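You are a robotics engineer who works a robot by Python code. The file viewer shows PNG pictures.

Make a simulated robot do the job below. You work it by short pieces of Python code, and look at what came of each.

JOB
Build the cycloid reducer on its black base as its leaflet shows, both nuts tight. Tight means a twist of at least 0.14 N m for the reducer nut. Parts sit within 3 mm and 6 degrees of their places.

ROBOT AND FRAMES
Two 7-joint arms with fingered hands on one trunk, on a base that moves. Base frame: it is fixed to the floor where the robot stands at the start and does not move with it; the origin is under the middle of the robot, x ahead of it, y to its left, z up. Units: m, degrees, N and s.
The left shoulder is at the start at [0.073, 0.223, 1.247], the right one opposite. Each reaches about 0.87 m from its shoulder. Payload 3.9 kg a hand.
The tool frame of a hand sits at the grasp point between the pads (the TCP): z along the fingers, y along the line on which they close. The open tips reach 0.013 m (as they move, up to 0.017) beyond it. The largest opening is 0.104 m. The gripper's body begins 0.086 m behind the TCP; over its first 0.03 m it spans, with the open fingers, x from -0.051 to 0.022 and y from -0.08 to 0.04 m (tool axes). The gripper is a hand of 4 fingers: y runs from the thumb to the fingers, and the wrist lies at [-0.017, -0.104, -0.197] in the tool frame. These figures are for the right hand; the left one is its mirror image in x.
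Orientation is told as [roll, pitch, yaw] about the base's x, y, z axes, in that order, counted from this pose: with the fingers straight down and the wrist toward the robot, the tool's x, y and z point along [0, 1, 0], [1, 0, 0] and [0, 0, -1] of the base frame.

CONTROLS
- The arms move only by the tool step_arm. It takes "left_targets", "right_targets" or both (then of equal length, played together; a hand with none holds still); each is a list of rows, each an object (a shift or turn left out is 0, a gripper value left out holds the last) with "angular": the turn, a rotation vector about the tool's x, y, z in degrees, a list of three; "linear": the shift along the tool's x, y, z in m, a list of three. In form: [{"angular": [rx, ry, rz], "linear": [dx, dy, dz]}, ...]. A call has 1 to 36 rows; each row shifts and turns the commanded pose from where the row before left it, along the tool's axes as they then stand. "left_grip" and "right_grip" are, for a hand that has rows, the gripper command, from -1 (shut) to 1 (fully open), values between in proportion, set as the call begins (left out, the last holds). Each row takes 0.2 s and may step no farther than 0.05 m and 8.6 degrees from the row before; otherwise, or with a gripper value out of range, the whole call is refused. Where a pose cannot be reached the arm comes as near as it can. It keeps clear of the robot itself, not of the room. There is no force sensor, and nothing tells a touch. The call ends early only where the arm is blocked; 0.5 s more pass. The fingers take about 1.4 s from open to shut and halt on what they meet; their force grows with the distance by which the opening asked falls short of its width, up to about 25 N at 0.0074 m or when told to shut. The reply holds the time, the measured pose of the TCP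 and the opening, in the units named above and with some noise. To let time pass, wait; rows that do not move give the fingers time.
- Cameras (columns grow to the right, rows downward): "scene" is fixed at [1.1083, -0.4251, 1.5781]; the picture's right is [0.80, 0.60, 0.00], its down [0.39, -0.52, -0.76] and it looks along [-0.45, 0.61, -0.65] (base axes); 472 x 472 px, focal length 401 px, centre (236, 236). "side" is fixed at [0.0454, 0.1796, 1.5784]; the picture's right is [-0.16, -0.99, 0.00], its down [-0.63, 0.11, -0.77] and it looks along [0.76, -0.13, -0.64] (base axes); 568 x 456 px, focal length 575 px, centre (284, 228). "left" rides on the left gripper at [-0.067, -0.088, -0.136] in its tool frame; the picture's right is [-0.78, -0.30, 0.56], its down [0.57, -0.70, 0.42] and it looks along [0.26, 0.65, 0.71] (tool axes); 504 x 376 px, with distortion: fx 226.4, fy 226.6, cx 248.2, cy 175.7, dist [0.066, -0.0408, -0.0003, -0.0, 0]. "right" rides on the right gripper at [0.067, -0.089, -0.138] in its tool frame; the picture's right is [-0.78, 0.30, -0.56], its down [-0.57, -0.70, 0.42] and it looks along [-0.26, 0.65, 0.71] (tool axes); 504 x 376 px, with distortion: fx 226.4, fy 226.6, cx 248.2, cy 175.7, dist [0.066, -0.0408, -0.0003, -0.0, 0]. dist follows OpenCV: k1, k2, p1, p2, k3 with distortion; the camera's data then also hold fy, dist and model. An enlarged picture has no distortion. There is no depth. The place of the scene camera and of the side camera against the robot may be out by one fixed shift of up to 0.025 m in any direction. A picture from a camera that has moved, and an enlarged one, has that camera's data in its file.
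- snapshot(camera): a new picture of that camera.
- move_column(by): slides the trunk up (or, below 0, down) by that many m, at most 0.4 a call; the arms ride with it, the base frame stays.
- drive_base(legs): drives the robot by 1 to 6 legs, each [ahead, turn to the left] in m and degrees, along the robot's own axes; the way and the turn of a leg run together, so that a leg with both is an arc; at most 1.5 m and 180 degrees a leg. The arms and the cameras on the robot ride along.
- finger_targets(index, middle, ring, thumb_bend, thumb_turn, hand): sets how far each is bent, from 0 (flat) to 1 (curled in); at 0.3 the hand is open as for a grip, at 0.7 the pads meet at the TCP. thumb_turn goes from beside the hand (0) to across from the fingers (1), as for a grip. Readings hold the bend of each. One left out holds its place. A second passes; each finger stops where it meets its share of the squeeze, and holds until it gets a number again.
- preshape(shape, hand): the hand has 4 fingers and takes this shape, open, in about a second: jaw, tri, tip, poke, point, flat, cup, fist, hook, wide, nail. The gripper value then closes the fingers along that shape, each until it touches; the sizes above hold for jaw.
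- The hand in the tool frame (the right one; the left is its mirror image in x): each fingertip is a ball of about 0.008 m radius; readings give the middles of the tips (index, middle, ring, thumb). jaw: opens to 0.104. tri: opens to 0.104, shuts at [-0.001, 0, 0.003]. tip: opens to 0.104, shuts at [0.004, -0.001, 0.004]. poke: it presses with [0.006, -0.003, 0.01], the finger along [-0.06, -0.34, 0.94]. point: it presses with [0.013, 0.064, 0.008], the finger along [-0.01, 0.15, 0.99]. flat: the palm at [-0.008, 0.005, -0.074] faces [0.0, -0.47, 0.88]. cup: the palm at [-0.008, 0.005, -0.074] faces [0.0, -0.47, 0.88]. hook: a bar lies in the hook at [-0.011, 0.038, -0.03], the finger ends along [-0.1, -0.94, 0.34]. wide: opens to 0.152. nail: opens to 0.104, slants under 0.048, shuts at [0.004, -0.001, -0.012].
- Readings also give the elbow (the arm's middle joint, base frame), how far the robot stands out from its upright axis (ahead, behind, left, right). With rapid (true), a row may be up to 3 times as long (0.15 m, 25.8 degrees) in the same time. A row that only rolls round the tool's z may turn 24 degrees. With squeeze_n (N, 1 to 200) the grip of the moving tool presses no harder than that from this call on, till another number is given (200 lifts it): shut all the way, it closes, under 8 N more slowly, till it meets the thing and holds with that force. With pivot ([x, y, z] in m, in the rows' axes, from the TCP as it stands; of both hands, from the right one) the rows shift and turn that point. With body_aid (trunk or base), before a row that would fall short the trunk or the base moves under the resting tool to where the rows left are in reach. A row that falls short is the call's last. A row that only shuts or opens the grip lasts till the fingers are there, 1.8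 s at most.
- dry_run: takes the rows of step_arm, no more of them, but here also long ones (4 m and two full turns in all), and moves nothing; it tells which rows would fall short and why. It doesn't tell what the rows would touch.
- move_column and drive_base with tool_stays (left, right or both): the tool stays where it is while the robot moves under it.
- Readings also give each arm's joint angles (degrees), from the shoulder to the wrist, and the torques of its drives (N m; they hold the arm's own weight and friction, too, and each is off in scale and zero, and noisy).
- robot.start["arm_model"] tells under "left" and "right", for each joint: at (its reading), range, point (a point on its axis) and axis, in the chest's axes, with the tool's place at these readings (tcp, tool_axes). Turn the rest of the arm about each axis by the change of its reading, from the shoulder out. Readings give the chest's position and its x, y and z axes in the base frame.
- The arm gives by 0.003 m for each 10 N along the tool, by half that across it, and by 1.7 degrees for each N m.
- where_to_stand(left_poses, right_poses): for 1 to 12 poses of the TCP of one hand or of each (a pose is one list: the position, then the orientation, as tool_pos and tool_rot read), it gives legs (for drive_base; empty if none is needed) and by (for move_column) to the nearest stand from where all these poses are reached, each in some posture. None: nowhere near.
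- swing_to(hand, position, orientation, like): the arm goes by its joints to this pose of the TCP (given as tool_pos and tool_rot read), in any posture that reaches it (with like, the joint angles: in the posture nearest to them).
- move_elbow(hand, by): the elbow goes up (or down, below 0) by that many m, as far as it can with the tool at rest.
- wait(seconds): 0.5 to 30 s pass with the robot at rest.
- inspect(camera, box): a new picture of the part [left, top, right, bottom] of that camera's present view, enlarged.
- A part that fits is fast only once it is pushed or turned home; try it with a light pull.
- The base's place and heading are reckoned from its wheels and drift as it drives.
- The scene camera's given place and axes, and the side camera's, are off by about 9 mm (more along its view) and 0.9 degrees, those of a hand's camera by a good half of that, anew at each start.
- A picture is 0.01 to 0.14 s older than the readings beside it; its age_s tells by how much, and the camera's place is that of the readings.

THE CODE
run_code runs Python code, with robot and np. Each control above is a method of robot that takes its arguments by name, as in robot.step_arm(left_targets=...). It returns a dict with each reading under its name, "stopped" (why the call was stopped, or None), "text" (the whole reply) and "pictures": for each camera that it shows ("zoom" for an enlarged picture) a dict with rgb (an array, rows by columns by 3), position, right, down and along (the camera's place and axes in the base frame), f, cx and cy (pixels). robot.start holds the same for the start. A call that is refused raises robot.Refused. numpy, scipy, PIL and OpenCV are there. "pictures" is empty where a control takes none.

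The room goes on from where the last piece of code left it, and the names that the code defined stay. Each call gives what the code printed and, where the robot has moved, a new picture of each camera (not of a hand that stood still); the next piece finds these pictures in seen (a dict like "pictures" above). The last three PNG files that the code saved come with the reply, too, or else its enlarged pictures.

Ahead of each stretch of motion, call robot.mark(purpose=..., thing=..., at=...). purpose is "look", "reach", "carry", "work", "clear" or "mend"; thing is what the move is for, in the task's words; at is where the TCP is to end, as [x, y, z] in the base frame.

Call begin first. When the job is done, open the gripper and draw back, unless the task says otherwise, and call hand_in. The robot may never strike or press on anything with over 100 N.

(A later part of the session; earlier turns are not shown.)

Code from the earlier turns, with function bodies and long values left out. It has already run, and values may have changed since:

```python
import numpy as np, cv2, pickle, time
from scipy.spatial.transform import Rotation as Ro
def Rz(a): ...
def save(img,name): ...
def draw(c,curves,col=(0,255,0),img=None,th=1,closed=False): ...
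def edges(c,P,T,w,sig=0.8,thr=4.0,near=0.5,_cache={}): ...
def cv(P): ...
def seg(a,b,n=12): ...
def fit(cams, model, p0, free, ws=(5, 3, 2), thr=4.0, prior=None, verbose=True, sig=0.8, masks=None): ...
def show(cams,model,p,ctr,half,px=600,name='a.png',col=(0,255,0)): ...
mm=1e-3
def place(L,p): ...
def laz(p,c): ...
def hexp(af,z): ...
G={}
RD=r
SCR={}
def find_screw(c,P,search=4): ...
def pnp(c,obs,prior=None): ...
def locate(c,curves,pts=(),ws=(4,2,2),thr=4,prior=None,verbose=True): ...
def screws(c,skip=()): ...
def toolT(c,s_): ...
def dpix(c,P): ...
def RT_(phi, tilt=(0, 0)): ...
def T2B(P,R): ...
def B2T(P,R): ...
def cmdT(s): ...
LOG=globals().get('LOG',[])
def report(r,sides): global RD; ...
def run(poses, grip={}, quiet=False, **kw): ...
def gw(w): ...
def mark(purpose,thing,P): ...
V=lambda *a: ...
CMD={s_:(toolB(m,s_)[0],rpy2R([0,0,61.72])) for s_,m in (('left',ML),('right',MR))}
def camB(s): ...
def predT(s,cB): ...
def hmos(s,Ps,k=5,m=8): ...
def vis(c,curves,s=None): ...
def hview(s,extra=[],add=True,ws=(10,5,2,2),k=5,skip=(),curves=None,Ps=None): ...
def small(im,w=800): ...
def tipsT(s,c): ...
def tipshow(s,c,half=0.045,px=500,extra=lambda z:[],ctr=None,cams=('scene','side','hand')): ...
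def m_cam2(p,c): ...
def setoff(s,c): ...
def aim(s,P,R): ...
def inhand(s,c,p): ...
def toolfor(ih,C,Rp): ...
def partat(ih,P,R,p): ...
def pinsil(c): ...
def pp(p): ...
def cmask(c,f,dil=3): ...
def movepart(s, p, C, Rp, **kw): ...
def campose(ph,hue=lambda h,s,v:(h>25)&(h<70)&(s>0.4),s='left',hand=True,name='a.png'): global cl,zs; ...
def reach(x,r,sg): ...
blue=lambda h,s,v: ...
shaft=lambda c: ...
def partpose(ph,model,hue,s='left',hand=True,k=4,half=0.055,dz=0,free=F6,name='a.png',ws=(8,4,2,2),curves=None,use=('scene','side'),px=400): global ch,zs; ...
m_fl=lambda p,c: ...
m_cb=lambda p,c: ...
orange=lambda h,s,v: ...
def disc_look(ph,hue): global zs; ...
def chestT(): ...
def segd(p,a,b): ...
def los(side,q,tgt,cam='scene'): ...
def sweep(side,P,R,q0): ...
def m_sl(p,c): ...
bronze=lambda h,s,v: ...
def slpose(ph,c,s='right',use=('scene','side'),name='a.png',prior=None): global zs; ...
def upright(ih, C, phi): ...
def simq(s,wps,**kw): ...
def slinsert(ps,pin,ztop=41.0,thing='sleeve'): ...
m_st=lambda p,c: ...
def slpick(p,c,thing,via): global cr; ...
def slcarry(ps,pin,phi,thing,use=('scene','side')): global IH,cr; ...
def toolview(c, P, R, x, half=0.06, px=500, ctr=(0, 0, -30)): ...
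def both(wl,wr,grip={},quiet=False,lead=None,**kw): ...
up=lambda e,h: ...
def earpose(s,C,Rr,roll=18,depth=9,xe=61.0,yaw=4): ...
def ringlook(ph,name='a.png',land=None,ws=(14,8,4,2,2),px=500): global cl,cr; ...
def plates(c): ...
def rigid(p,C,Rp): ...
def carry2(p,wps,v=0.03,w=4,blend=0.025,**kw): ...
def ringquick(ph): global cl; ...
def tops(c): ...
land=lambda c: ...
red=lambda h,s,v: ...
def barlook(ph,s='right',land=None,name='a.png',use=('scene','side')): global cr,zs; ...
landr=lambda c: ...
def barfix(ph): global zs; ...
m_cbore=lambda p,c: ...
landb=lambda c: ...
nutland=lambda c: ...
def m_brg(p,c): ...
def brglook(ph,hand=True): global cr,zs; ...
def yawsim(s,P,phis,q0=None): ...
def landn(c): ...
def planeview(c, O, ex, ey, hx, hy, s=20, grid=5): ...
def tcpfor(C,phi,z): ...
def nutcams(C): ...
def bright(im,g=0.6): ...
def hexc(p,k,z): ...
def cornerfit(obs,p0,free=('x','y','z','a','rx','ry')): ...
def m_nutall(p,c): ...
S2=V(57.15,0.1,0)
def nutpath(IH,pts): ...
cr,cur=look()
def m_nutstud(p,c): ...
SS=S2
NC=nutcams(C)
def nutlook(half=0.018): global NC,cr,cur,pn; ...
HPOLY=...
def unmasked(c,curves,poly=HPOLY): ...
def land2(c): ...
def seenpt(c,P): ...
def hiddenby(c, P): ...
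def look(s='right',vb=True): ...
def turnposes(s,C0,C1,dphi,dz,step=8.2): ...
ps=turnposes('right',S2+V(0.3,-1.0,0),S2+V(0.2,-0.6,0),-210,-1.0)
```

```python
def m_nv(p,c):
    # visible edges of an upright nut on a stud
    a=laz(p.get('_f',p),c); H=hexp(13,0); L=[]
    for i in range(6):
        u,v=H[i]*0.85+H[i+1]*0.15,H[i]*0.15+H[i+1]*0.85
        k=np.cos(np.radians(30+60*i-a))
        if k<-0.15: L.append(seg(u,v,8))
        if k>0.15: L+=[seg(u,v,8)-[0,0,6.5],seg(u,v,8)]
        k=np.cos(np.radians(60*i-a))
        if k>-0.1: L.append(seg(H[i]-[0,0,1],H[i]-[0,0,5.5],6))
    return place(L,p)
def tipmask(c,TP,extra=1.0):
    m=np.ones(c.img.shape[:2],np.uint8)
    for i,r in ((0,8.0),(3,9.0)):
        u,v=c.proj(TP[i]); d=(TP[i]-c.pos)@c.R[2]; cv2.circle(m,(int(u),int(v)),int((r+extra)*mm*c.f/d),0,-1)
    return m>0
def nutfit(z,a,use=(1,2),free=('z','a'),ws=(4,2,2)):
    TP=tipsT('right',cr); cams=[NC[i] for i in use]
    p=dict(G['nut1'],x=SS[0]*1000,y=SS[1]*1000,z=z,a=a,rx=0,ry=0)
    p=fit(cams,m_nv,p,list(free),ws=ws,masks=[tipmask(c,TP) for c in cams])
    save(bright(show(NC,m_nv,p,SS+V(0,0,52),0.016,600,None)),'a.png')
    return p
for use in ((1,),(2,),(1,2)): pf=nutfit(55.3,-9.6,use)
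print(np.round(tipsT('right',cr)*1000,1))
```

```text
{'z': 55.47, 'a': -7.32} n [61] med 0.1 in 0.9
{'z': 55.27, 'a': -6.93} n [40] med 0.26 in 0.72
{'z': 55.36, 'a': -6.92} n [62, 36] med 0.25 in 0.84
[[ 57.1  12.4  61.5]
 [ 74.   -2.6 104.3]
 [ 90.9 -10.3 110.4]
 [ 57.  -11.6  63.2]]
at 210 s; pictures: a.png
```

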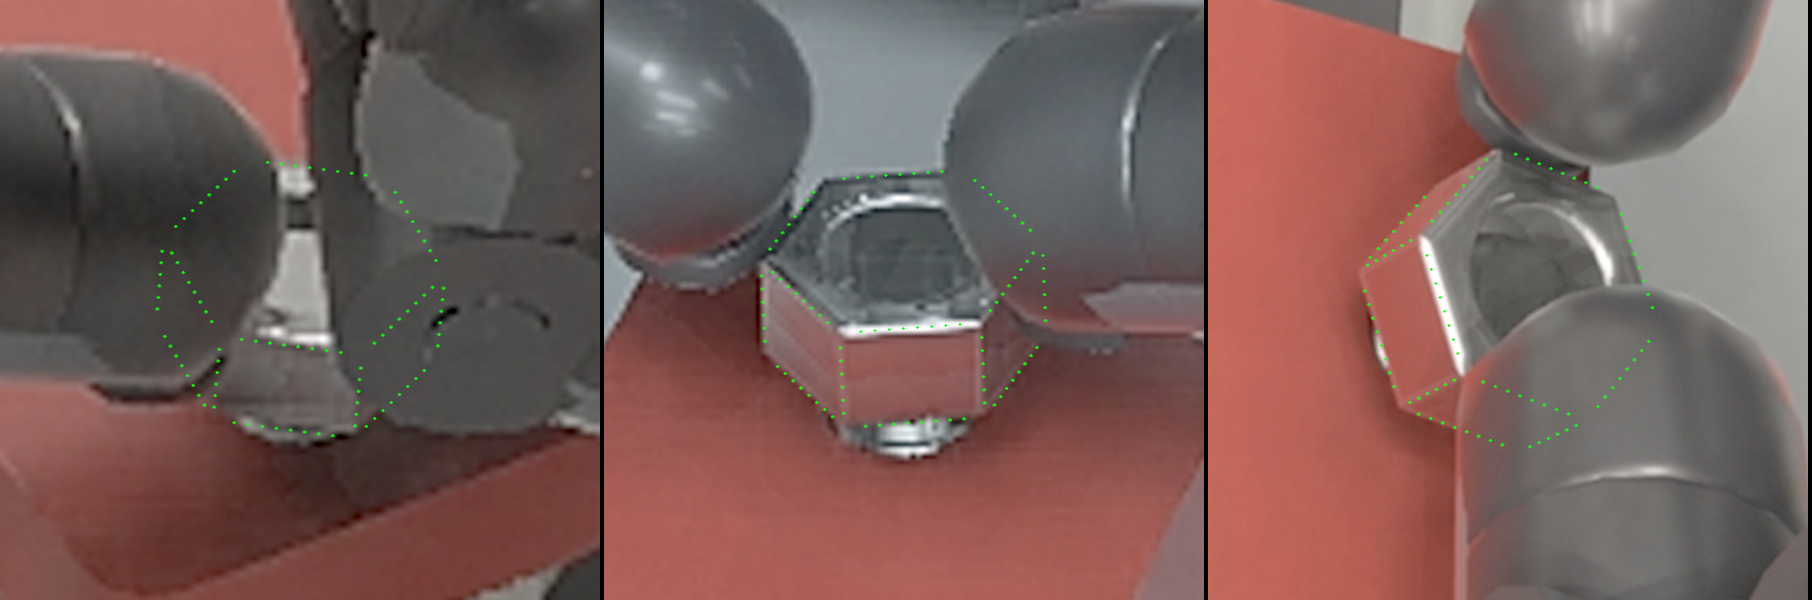

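```python
print([l for l in RD['text'].split('\n') if 'allow' in l])
PV=V(4.3,-2.3,0)
def phiT(R): return np.degrees(np.arctan2(R[1,1],R[0,1]))%360
def pivrows(s,poses,piv):
    P,R=CMD[s]; rows=[]
    for P2,R2 in poses:
        lin=R.T@((P2+R2@piv)-(P+R@piv)); ang=np.degrees(Ro.from_matrix(R.T@R2).as_rotvec())
        if np.abs(lin).max()<2e-6 and np.abs(ang[:2]).max()<2e-3: rows.append(dict(angular=[0,0,round(float(ang[2]),4)]))
        else: rows.append(dict(linear=[round(float(x),6) for x in lin],angular=[round(float(x),4) for x in ang]))
        P,R=P2,R2
    return rows
def spinposes(s,ph1,Ca,Cb,step,wait=1,piv=None,ph0=None):
    # roll to yaw ph1 about the pivot; the first (short) row takes the pivot to Ca, the last one to Cb (Ca, Cb: x, y of the axis and z of the TCP)
    piv=PV if piv is None else piv
    ph0=phiT(cmdT(s)[1]) if ph0 is None else ph0; d=ph1-ph0; sg=np.sign(d); e=min(7.0,abs(d)/2); m=abs(d)-2*e; n=int(np.ceil(m/step-1e-6))
    x=np.ones(n)
    if n>=4 and step>16: x=np.r_[0.65,np.ones(int(np.ceil(m/step-1.3))),0.65]
    phs=[ph0+sg*e]+(list(ph0+sg*(e+m*np.cumsum(x)/x.sum())) if n else [])+[ph1]
    out=[CMD[s]]*wait
    for i,ph in enumerate(phs):
        R=RT_(ph); out.append(T2B((Cb if i==len(phs)-1 else Ca)-R@piv,R))
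    return out
def spin(s,poses,grip=None,piv=None,quiet=False,dryonly=False,**kw):
    piv=PV if piv is None else piv
    a={s+'_targets':pivrows(s,poses,piv),'pivot':[float(x) for x in piv]}; a.update(kw)
    if dryonly: print(robot.dry_run(**a)['text'][:500]); return
    if grip is not None: a[s+'_grip']=float(grip)
    r=robot.step_arm(**a); CMD[s]=poses[-1]
    if r['stopped']: print('STOPPED',r['stopped'],r['text'][:400])
    if quiet and not r['stopped']: globals()['RD']=r; LOG.append({k:v for k,v in r.items() if k!='pictures'})
    else: report(r,[s])
    return r
Ca=S2+V(0.2,-0.6,48.6); Cb=S2+V(0.4,-1.0,48.4)
ps=spinposes('right',308,Ca,Cb,23); rows=pivrows('right',ps,PV); print(rows)
spin('right',ps,dryonly=True)
save(np.zeros((8,8,3),np.uint8),'a.png')
```

```text
["right joints allow a turn about the tool's z of: [70.0, -260.0]"]
[{'angular': [0, 0, 0.0]}, {'linear': [-0.001041, -0.00105, 0.001152], 'angular': [-2.2967, -2.1598, -7.0408]}, {'angular': [0, 0, -14.1332]}, {'angular': [0, 0, -21.7434]}, {'angular': [0, 0, -21.7434]}, {'angular': [0, 0, -21.7434]}, {'angular': [0, 0, -21.7434]}, {'angular': [0, 0, -21.7434]}, {'angular': [0, 0, -21.7434]}, {'angular': [0, 0, -21.7434]}, {'angular': [0, 0, -21.7434]}, {'angular': [0, 0, -21.7434]}, {'angular': [0, 0, -14.1332]}, {'linear': [-3.5e-05, 0.000446, 0.0002], 'angular': [-0.0, 0.0, -7.0]}]
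every row is in reach
right fingertips at the last pose, as now bent (base frame): [[0.819, 0.087, 0.936], [0.798, 0.094, 0.979], [0.779, 0.092, 0.986], [0.806, 0.108, 0.937]]
at 210 s; pictures: scene, side, a.png
```

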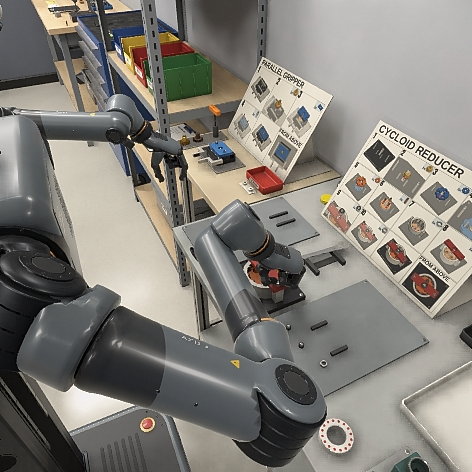

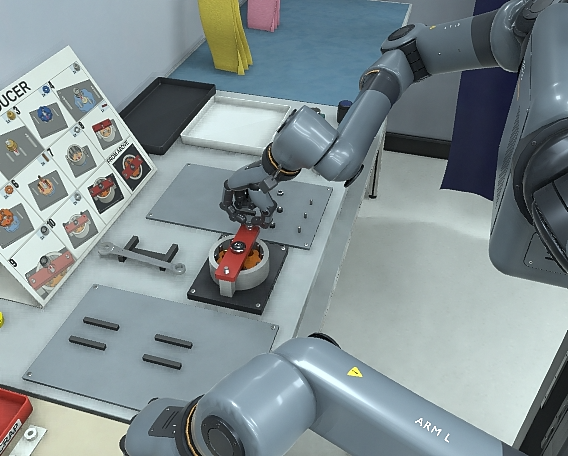

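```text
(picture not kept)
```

```python
mark('work','nut',B2T(*ps[-1])[0])
spin('right',ps,grip=gw(28))
cr,cur=look(); C=SS+V(0,0,55); NC=nutcams(C)
pf=nutfit(55.4,-7,(2,)); print(np.round(tipsT('right',cr)*1000,1))
print([l for l in RD['text'].split('\n') if 'allow' in l])
```

```text
right t 214.3 stopped None cmdT [55.6 -5.4 48.4] read-cmd [0.1 0.7 0.2] [-0.22  0.05  0.22] w 0.0285 q [83.3, 23.1, -87.7, 78.2, 107.3, -106.0, -149.5]
   tips [[9.3, 20.7, -11.6], [-11.4, -4.9, -45.5], [-30.3, -7.4, -53.6], [-0.2, -22.8, -12.2]] bend [0.71, 0.93, 0.95, 0.5, 1.0] tq [22.17, 3.85, 10.29, -0.54, -0.41, -0.45, 0.08]
[('A2', 0.72), ('C2', 0.68), ('B3', 0.74)] [1.3 0.1 2.6] inliers 64 of 114 
 seen-cmd [-0.68  0.27 -0.01] [ 0.05 -0.07  0.1 ] seen [54.9  -5.09 48.39]
{'z': 55.75, 'a': -9.12} n [76] med 0.57 in 0.75
[[ 75.  -15.7  60. ]
 [ 42.8  -8.3  93.9]
 [ 26.4 -18.  101.9]
 [ 40.7  12.7  60.6]]
["right joints allow a turn about the tool's z of: [140.0, -30.0]"]
at 214 s; pictures: scene, right, side, a.png
```

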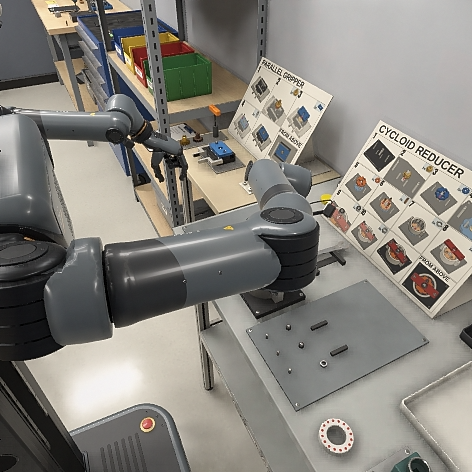

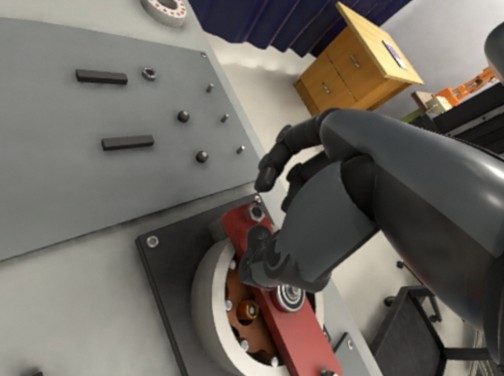

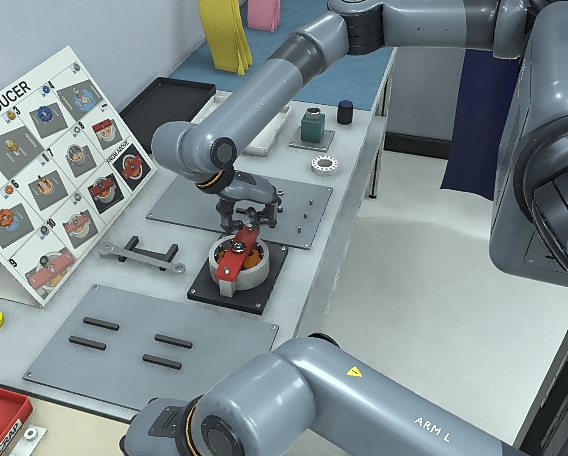

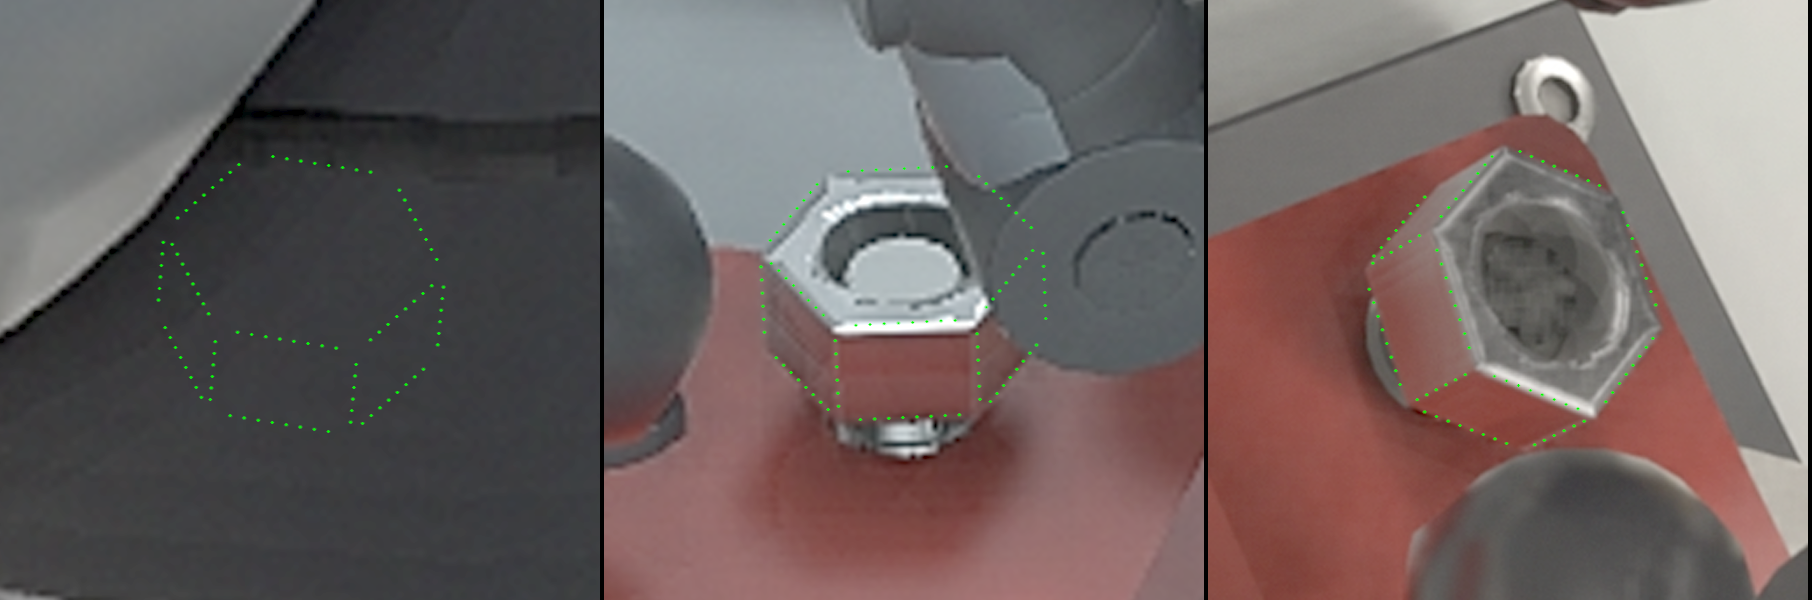

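```python
def strokeposes(ph1,Ca,Cb,step=16,wait=2):
    R=cmdT('right')[1]; first=T2B(Ca-R@PV,R); old=CMD['right']; CMD['right']=first
    try: ps=spinposes('right',ph1,Ca,Cb,step,wait=wait)
    finally: CMD['right']=old
    return [first]+ps
ps=strokeposes(68,S2+V(0.4,-0.5,46.5),S2+V(0.3,-0.5,45.9)); print(len(ps))
mark('work','nut',B2T(*ps[-1])[0])
spin('right',ps,grip=-1,squeeze_n=8)
def nutcheck(z,a,use=(1,2)):
    global cr,cur,NC
    cr,cur=look(); NC=nutcams(SS+V(0,0,53))
    out=[nutfit(z,a,u) for u in ([(i,) for i in use]+[use] if len(use)>1 else [use])]
    print('tips',np.round(tipsT('right',cr)[[0,3]]*1000,1).tolist(),[l for l in RD['text'].split('\n') if 'allow' in l and 'right' in l]); return out[-1]
pf=nutcheck(54.6,-8)
```

```text
20
right t 218.8 stopped None cmdT [62.3  0.1 45.9] read-cmd [0.7 1.  3.1] [0.04 0.36 0.12] w 0.0072 q [59.6, 44.4, -83.2, 120.5, 28.2, -92.8, 112.0]
   tips [[8.0, 7.9, -11.8], [-10.2, -1.9, -57.4], [-30.1, -5.1, -63.9], [0.6, -15.3, -13.9]] bend [0.75, 1.0, 1.0, 0.5, 1.0] tq [17.33, 1.61, 10.26, 4.13, -0.86, 0.15, 0.11]
[('A3', 0.87), ('C2', 0.64), ('C4', 0.87), ('B2', 0.56), ('B3', 0.74), ('B4', 0.67)] [0.  2.3 0.2 1.5 0.8 1.5] inliers 119 of 213 
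 seen-cmd [0.31 1.42 1.06] [0.18 0.48 0.54] seen [62.61  1.54 46.96]
{'z': 54.7, 'a': -10.42} n [53] med 0.28 in 0.91
{'z': 54.47, 'a': -8.59} n [34] med 0.43 in 0.71
{'z': 54.5, 'a': -9.95} n [53, 30] med 0.47 in 0.84
tips [[58.2, 11.8, 58.8], [56.6, -12.5, 60.9]] ["right joints allow a turn about the tool's z of: [60.0, -90.0]"]
at 219 s; pictures: scene, right, side, a.png
```

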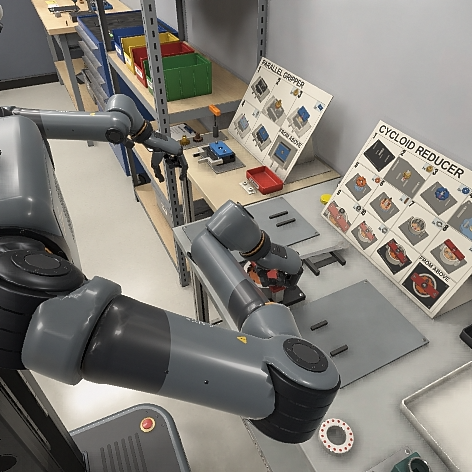

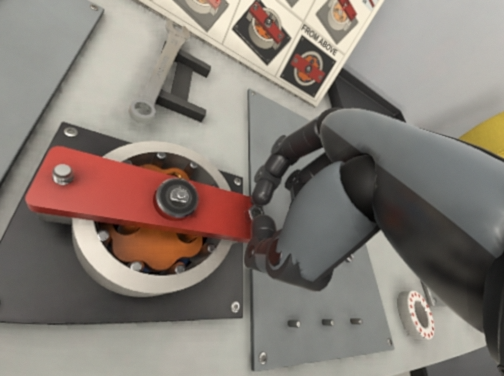

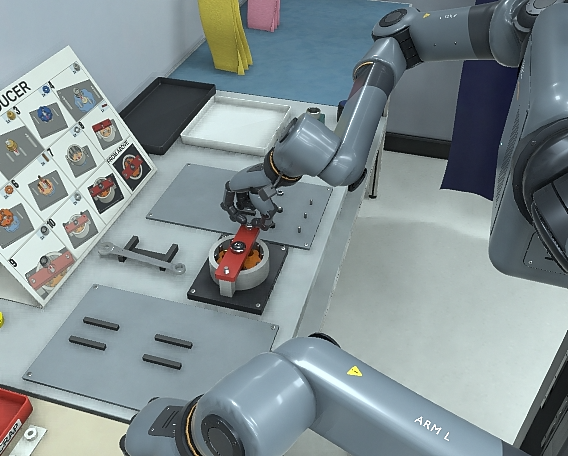

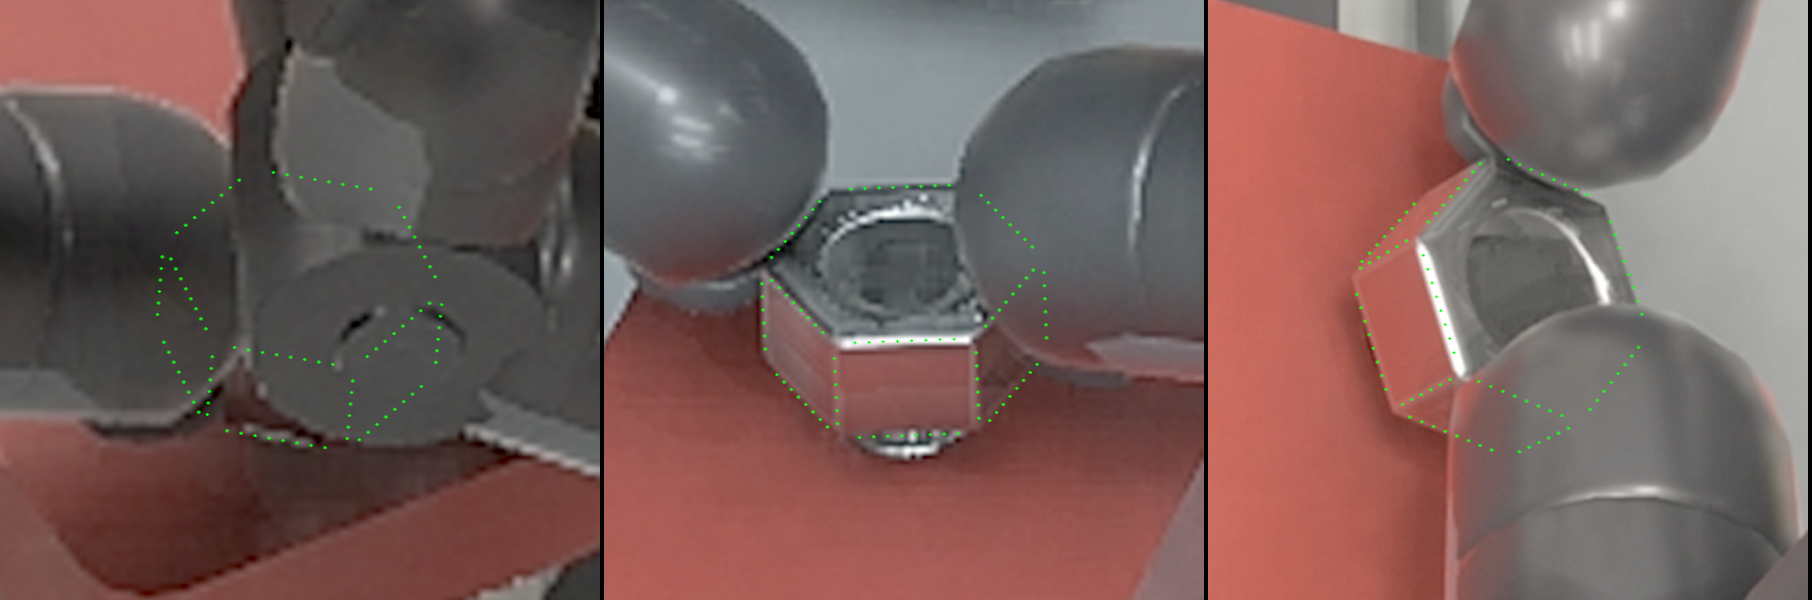

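```python
def back(ph,z,xy=(0.5,-0.5),w=28):
    ps=spinposes('right',ph,SS+V(xy[0],xy[1],z+0.6),SS+V(xy[0],xy[1],z),23)
    rr=robot.dry_run(right_targets=pivrows('right',ps,PV),pivot=[float(x) for x in PV])['text']
    if not rr.startswith('every row'): print('DRY',rr[:600]); return False
    mark('work','nut',B2T(*ps[-1])[0]); r=spin('right',ps,grip=gw(w),quiet=True); print('back q',r['right_joint angles']); return not r['stopped']
def stroke(ph,z0,z1,xy=(0.2,-0.7),sq=8,step=16):
    P,R=cmdT('right'); C=P+R@PV; ps=strokeposes(ph,np.array([C[0],C[1],z0*mm]),SS+V(xy[0],xy[1],z1),step)
    rr=robot.dry_run(right_targets=pivrows('right',ps,PV),pivot=[float(x) for x in PV])['text']
    if not rr.startswith('every row'): print('DRY',rr[:600]); return False
    mark('work','nut',B2T(*ps[-1])[0]); r=spin('right',ps,grip=-1,squeeze_n=sq); return not r['stopped']
if back(305,45.2) and stroke(65,44.9,44.3): pf=nutcheck(53.8,-12)
else: save(np.zeros((8,8,3),np.uint8),'a.png')
```

```text
back q [83.1, 23.4, -87.0, 77.5, 108.3, -105.8, -147.4]
right t 228.5 stopped None cmdT [62.2 -0.3 44.3] read-cmd [1.5 1.9 2.3] [0.1  0.45 0.12] w 0.0067 q [60.6, 43.5, -84.0, 119.8, 29.4, -94.3, 115.3]
   tips [[8.3, 8.4, -12.1], [-11.0, -1.3, -57.4], [-29.3, -3.7, -65.1], [-0.3, -15.6, -13.7]] bend [0.75, 1.0, 1.0, 0.5, 1.0] tq [16.92, 1.78, 9.3, 3.8, -0.73, 0.01, 0.11]
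[('C1', 0.53), ('C2', 0.66), ('C4', 0.88), ('B2', 0.57), ('B3', 0.72), ('B4', 0.67)] [0.8 0.1 2.  0.9 1.  2.2] inliers 122 of 213 
 seen-cmd [0.07 1.95 1.28] [0.28 0.56 0.96] seen [62.29  1.61 45.58]
{'z': 53.88, 'a': -10.82} n [55] med 0.23 in 0.91
{'z': 53.64, 'a': -10.57} n [43] med 0.23 in 0.77
{'z': 53.68, 'a': -10.68} n [55, 39] med 0.27 in 0.79
tips [[58.3, 12.6, 57.8], [56.3, -12.8, 59.3]] ["right joints allow a turn about the tool's z of: [60.0, -90.0]"]
at 228 s; pictures: scene, right, side, a.png
```

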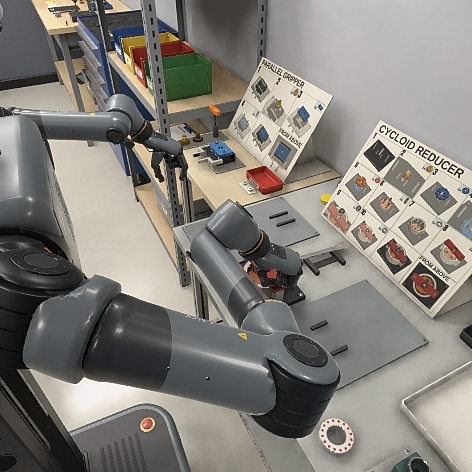

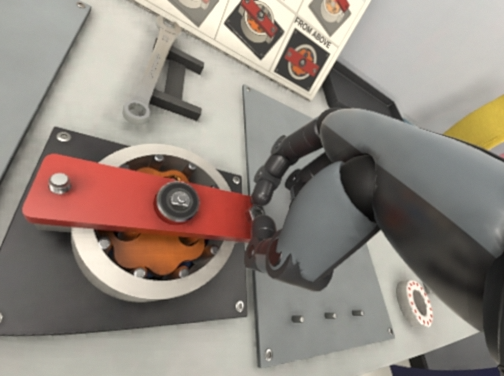

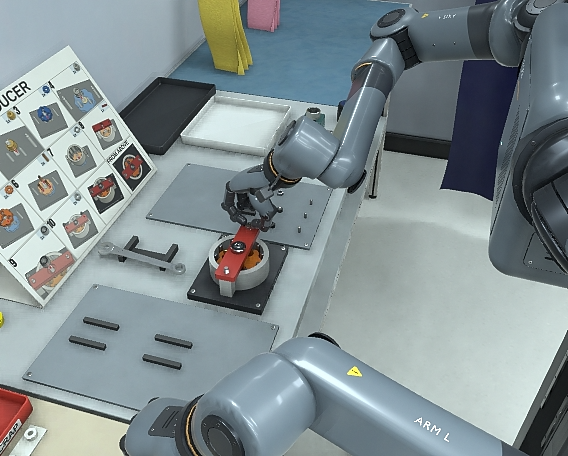

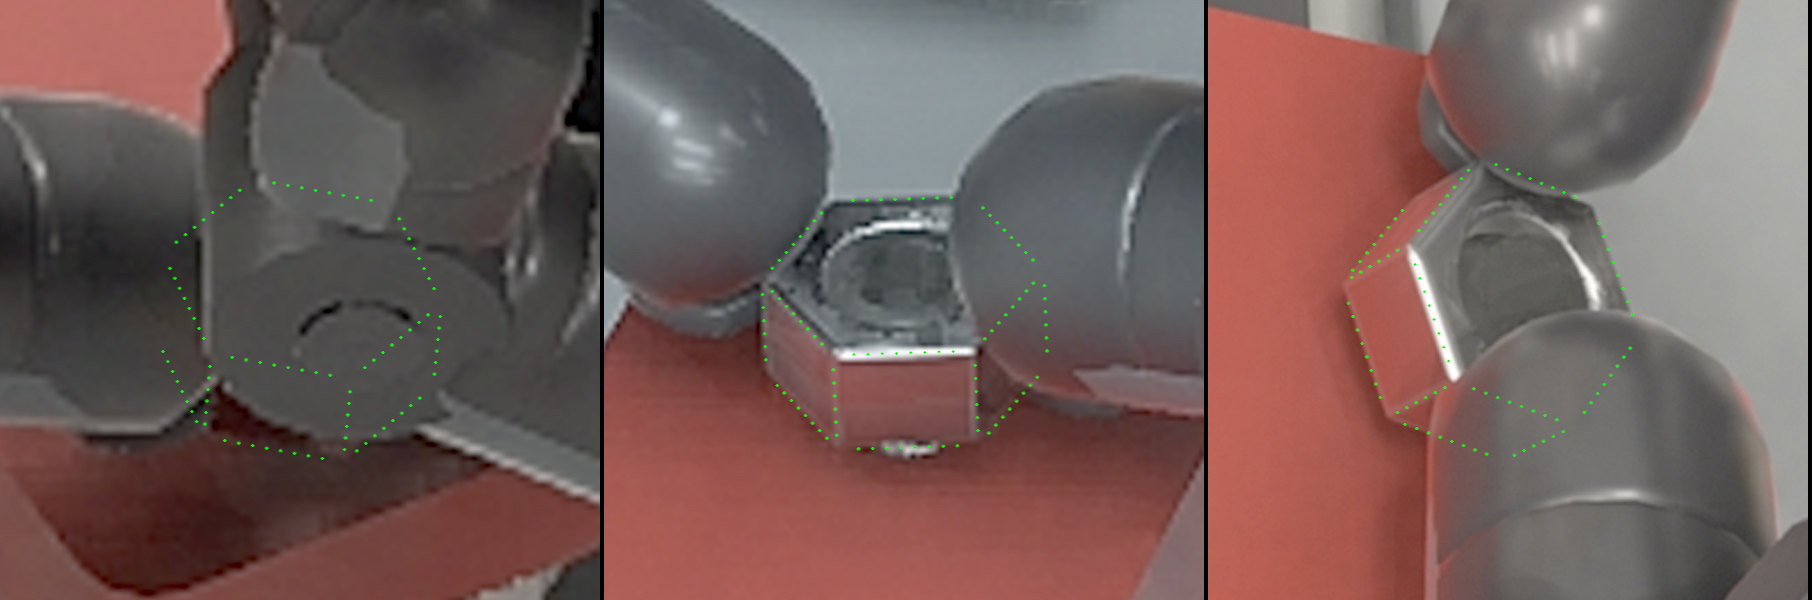

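```python
if back(305,44.4) and stroke(65,44.1,43.7): pf=nutcheck(53.0,-11)
else: save(np.zeros((8,8,3),np.uint8),'a.png')
```

```text
back q [82.3, 22.6, -87.0, 76.6, 107.6, -106.0, -147.5]
right t 238.6 stopped None cmdT [62.2 -0.3 43.7] read-cmd [0.5 2.1 3.2] [0.37 0.32 0.12] w 0.0054 q [63.6, 44.1, -86.9, 120.1, 30.9, -93.0, 117.5]
   tips [[8.1, 8.1, -10.7], [-10.6, -1.9, -57.5], [-29.9, -4.9, -64.4], [0.4, -14.6, -13.1]] bend [0.75, 1.0, 1.0, 0.5, 1.0] tq [16.63, 1.01, 9.19, 4.45, -0.55, 0.21, 0.03]
[('C2', 0.62), ('C4', 0.91), ('B2', 0.55), ('B3', 0.71), ('B4', 0.68)] [6.2 8.4 4.6 4.3 6.9] inliers 130 of 213 
 seen-cmd [0.38 2.45 1.75] [0.45 0.42 0.69] seen [62.6   2.12 45.45]
{'z': 53.3, 'a': -12.02} n [31] med 0.5 in 0.58
{'z': 53.0, 'a': -10.49} n [20] med 0.34 in 0.7
{'z': 53.01, 'a': -11.69} n [31, 19] med 0.36 in 0.72
tips [[58.6, 12.8, 56.3], [56.3, -11.1, 58.5]] ["right joints allow a turn about the tool's z of: [60.0, -90.0]"]
at 239 s; pictures: scene, side, a.png
```

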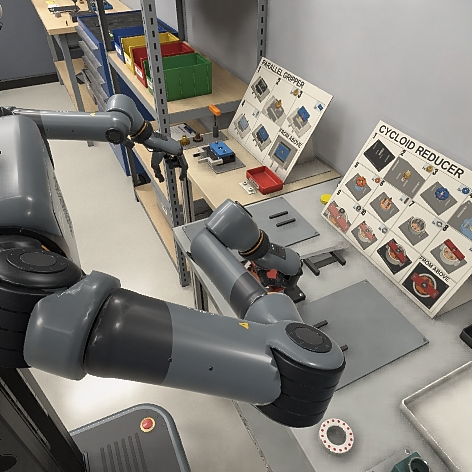

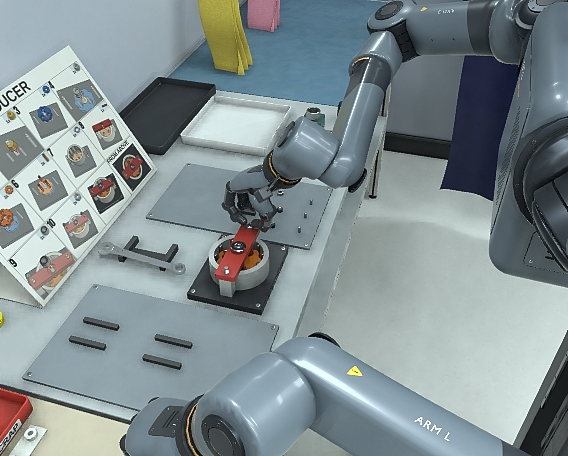

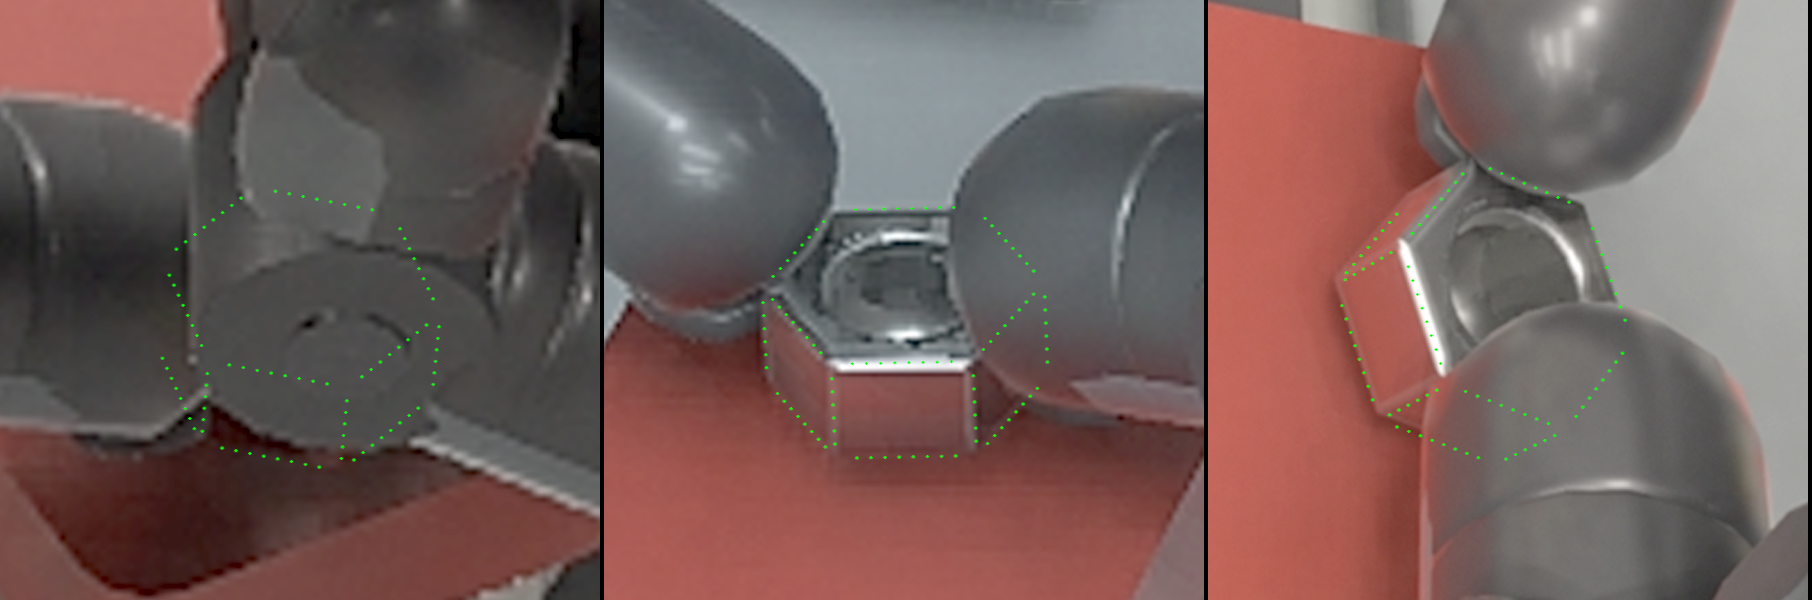

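```python
PV=V(4.3,-3.3,0)
def back(ph,z,xy=(0.5,-0.5),w=28,lift=2.0):
    ps=spinposes('right',ph,SS+V(xy[0],xy[1],z+lift),SS+V(xy[0],xy[1],z),23)
    rr=robot.dry_run(right_targets=pivrows('right',ps,PV),pivot=[float(x) for x in PV])['text']
    if not rr.startswith('every row'): print('DRY',rr[:600]); return False
    mark('work','nut',B2T(*ps[-1])[0]); r=spin('right',ps,grip=gw(w),quiet=True); print('back q',r['right_joint angles']); return not r['stopped']
if back(304,43.8,w=29):
    cr,cur=look(); print(np.round(tipsT('right',cr)[[0,3]]*1000,1)); NC=nutcams(SS+V(0,0,53)); pf=nutfit(53,-12,(2,))
else: save(np.zeros((8,8,3),np.uint8),'a.png')
```

```text
Traceback (most recent call last):
  File "code129", line 7, in <module>
    if back(304,43.8,w=29):
       ~~~~^^^^^^^^^^^^^^^
  File "code129", line 6, in back
    mark('work','nut',B2T(*ps[-1])[0]); r=spin('right',ps,grip=gw(w),quiet=True); print('back q',r['right_joint angles']); return not r['stopped']
                                          ~~~~^^^^^^^^^^^^^^^^^^^^^^^^^^^^^^^^^^
  File "code124", line 28, in spin
    r=robot.step_arm(**a); CMD[s]=poses[-1]
Refused: row 4 steps farther than a row can; nothing moved
at 239 s; pictures: scene, side
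```

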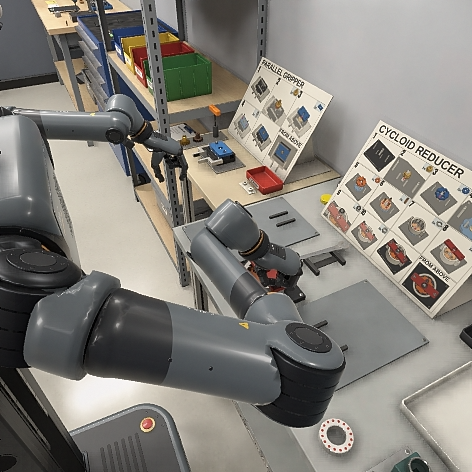

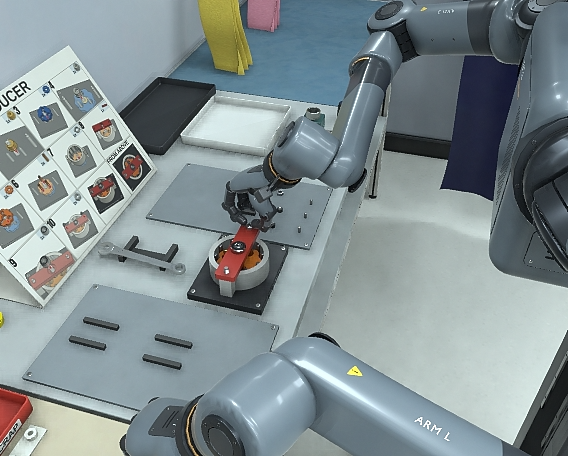

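```python
def back(ph,z,xy=(0.5,-0.5),w=28,lift=2.0):
    ps=spinposes('right',ph,SS+V(xy[0],xy[1],z+lift),SS+V(xy[0],xy[1],z),20.2)
    rr=robot.dry_run(right_targets=pivrows('right',ps,PV),pivot=[float(x) for x in PV])['text']
    if not rr.startswith('every row'): print('DRY',rr[:600]); return False
    mark('work','nut',B2T(*ps[-1])[0]); r=spin('right',ps,grip=gw(w),quiet=True); print('back q',r['right_joint angles']); return not r['stopped']
if back(304,43.8,w=29):
    cr,cur=look(); print(np.round(tipsT('right',cr)[[0,3]]*1000,1)); NC=nutcams(SS+V(0,0,53)); pf=nutfit(53,-12,(2,))
else: save(np.zeros((8,8,3),np.uint8),'a.png')
```

```text
back q [83.8, 23.4, -88.7, 77.0, 109.7, -104.3, -147.1]
[('A2', 0.71), ('C2', 0.67), ('B3', 0.66)] [0.9 0.  3.8] inliers 59 of 103 
 seen-cmd [-0.59 -0.06 -0.24] [0.13 0.13 0.04] seen [55.34 -5.6  43.56]
[[ 75.2 -19.8  55. ]
 [ 42.4  13.5  57. ]]
{'z': 53.26, 'a': -11.83} n [72] med 0.44 in 0.78
at 243 s; pictures: scene, right, side, a.png
```

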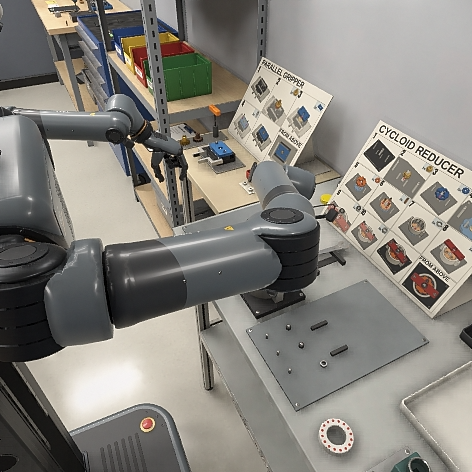

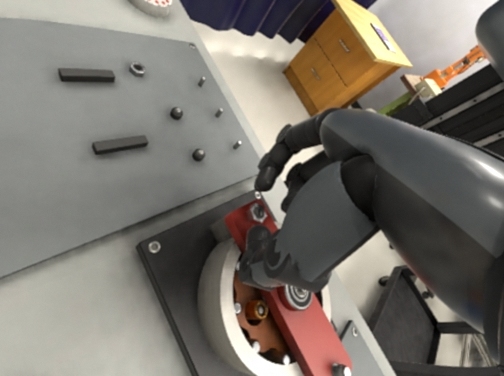

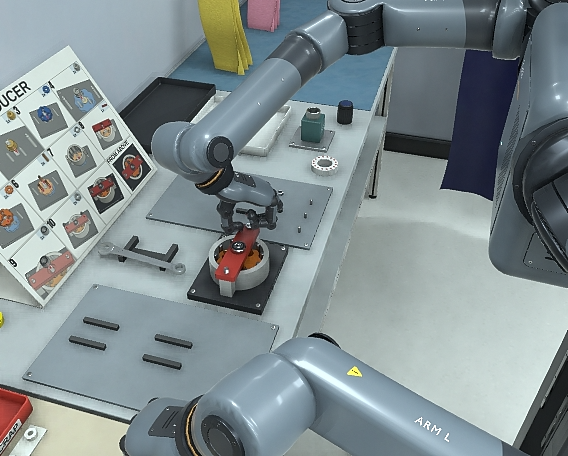

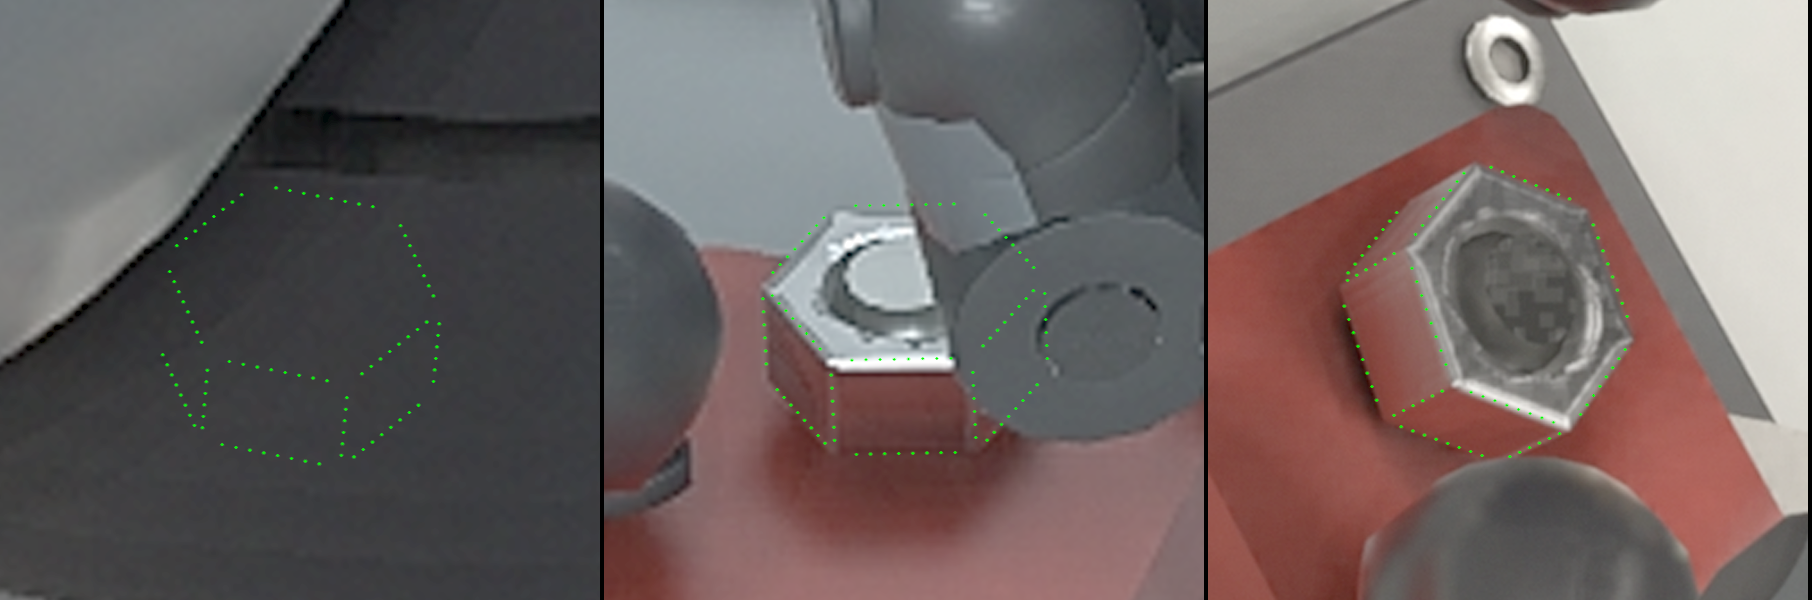

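```python
if stroke(64,43.8,43.4,xy=(0.2,-0.6)): pf=nutcheck(52.2,-12)
else: save(np.zeros((8,8,3),np.uint8),'a.png')
```

```text
right t 249.0 stopped None cmdT [62.7  0.6 43.4] read-cmd [1.  1.3 1.9] [0.56 0.23 0.32] w 0.004 q [63.2, 43.6, -86.6, 119.7, 30.7, -93.6, 118.0]
   tips [[8.3, 7.3, -10.8], [-11.2, -1.8, -57.6], [-29.9, -4.6, -65.3], [0.8, -14.7, -13.5]] bend [0.75, 1.0, 1.0, 0.5, 1.0] tq [16.64, 2.43, 10.15, 3.56, -0.78, -0.09, 0.05]
[('C2', 0.67), ('C4', 0.89), ('B2', 0.55), ('B3', 0.72), ('B4', 0.68)] [0.  2.1 1.5 1.2 2.3] inliers 126 of 212 
 seen-cmd [-0.5   1.84  1.67] [0.39 0.49 0.91] seen [62.16  2.42 45.07]
{'z': 52.12, 'a': -12.37} n [44] med 0.26 in 0.73
{'z': 52.01, 'a': -12.59} n [19] med 0.09 in 1.0
{'z': 52.04, 'a': -12.64} n [46, 19] med 0.24 in 0.83
tips [[57.8, 12.5, 56.0], [55.3, -10.6, 58.5]] ["right joints allow a turn about the tool's z of: [60.0, -90.0]"]
at 249 s; pictures: scene, right, side, a.png
```

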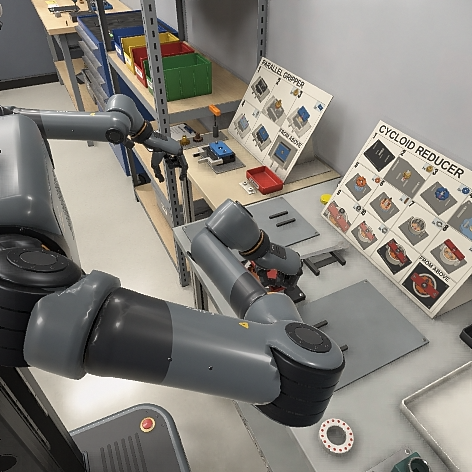

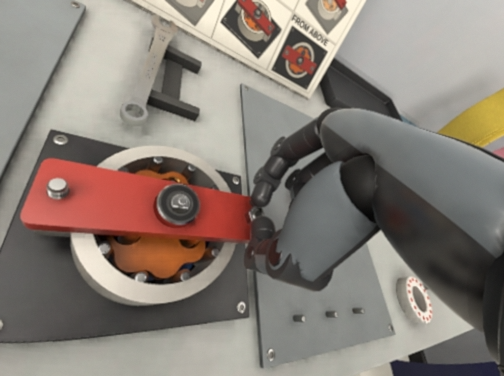

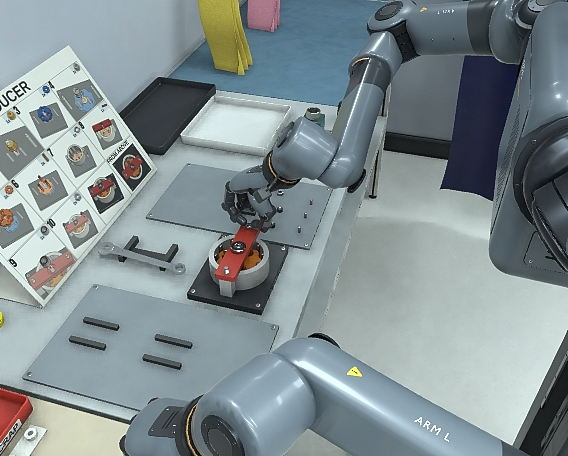

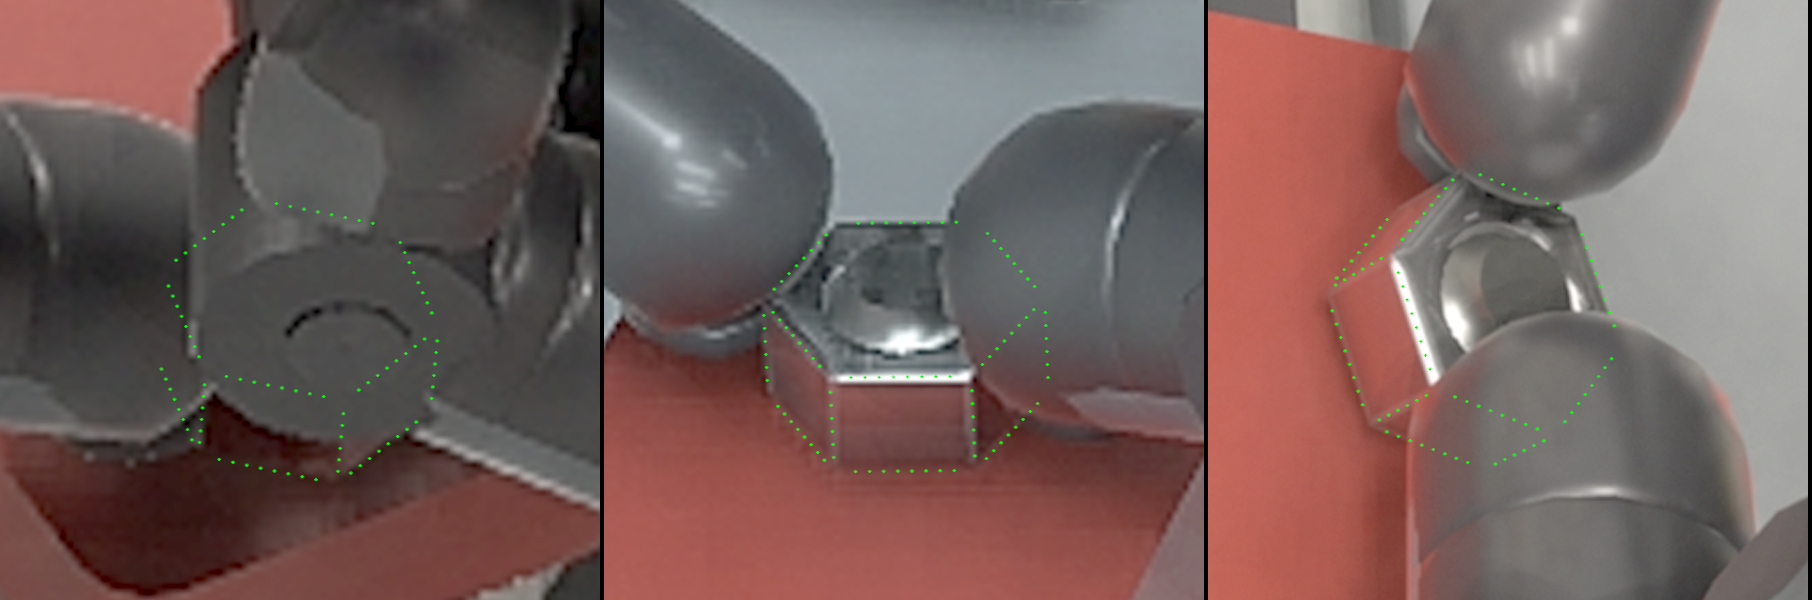

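```python
if back(303,43.8,w=29) and stroke(153,43.6,42.8,xy=(0.2,-0.6)): pf=nutcheck(51.6,-12.5+30,use=(2,))
else: save(np.zeros((8,8,3),np.uint8),'a.png')
```

```text
back q [84.1, 23.2, -88.7, 76.6, 110.4, -104.4, -146.5]
right t 258.4 stopped None cmdT [56.4  4.8 42.8] read-cmd [0.7 1.3 2.9] [-0.06 -0.13  0.02] w 0.0061 q [90.1, 59.3, -112.7, 117.8, 64.1, -17.8, 26.6]
   tips [[8.3, 7.9, -11.9], [-11.0, -2.0, -55.4], [-29.8, -5.1, -63.4], [0.7, -14.8, -12.8]] bend [0.75, 1.0, 1.0, 0.5, 1.0] tq [18.58, 3.89, 9.08, -1.84, -0.62, 0.41, 0.03]
[('A2', 0.7), ('A4', 0.85), ('C1', 0.65), ('C4', 0.87), ('B1', 0.65), ('B2', 0.59)] [ 0.1  9.9 17.9 13.9  2.   7.4] inliers 110 of 147 
 seen-cmd [-2.18  1.57 -0.7 ] [0.36 0.52 0.41] seen [54.18  6.4  42.1 ]
{'z': 51.31, 'a': 14.73} n [9] med 0.09 in 0.89
tips [[43.5, 2.4, 54.1], [67.2, -0.9, 54.7]] ["right joints allow a turn about the tool's z of: [150.0, 0.0]"]
at 258 s; pictures: scene, right, side, a.png
```

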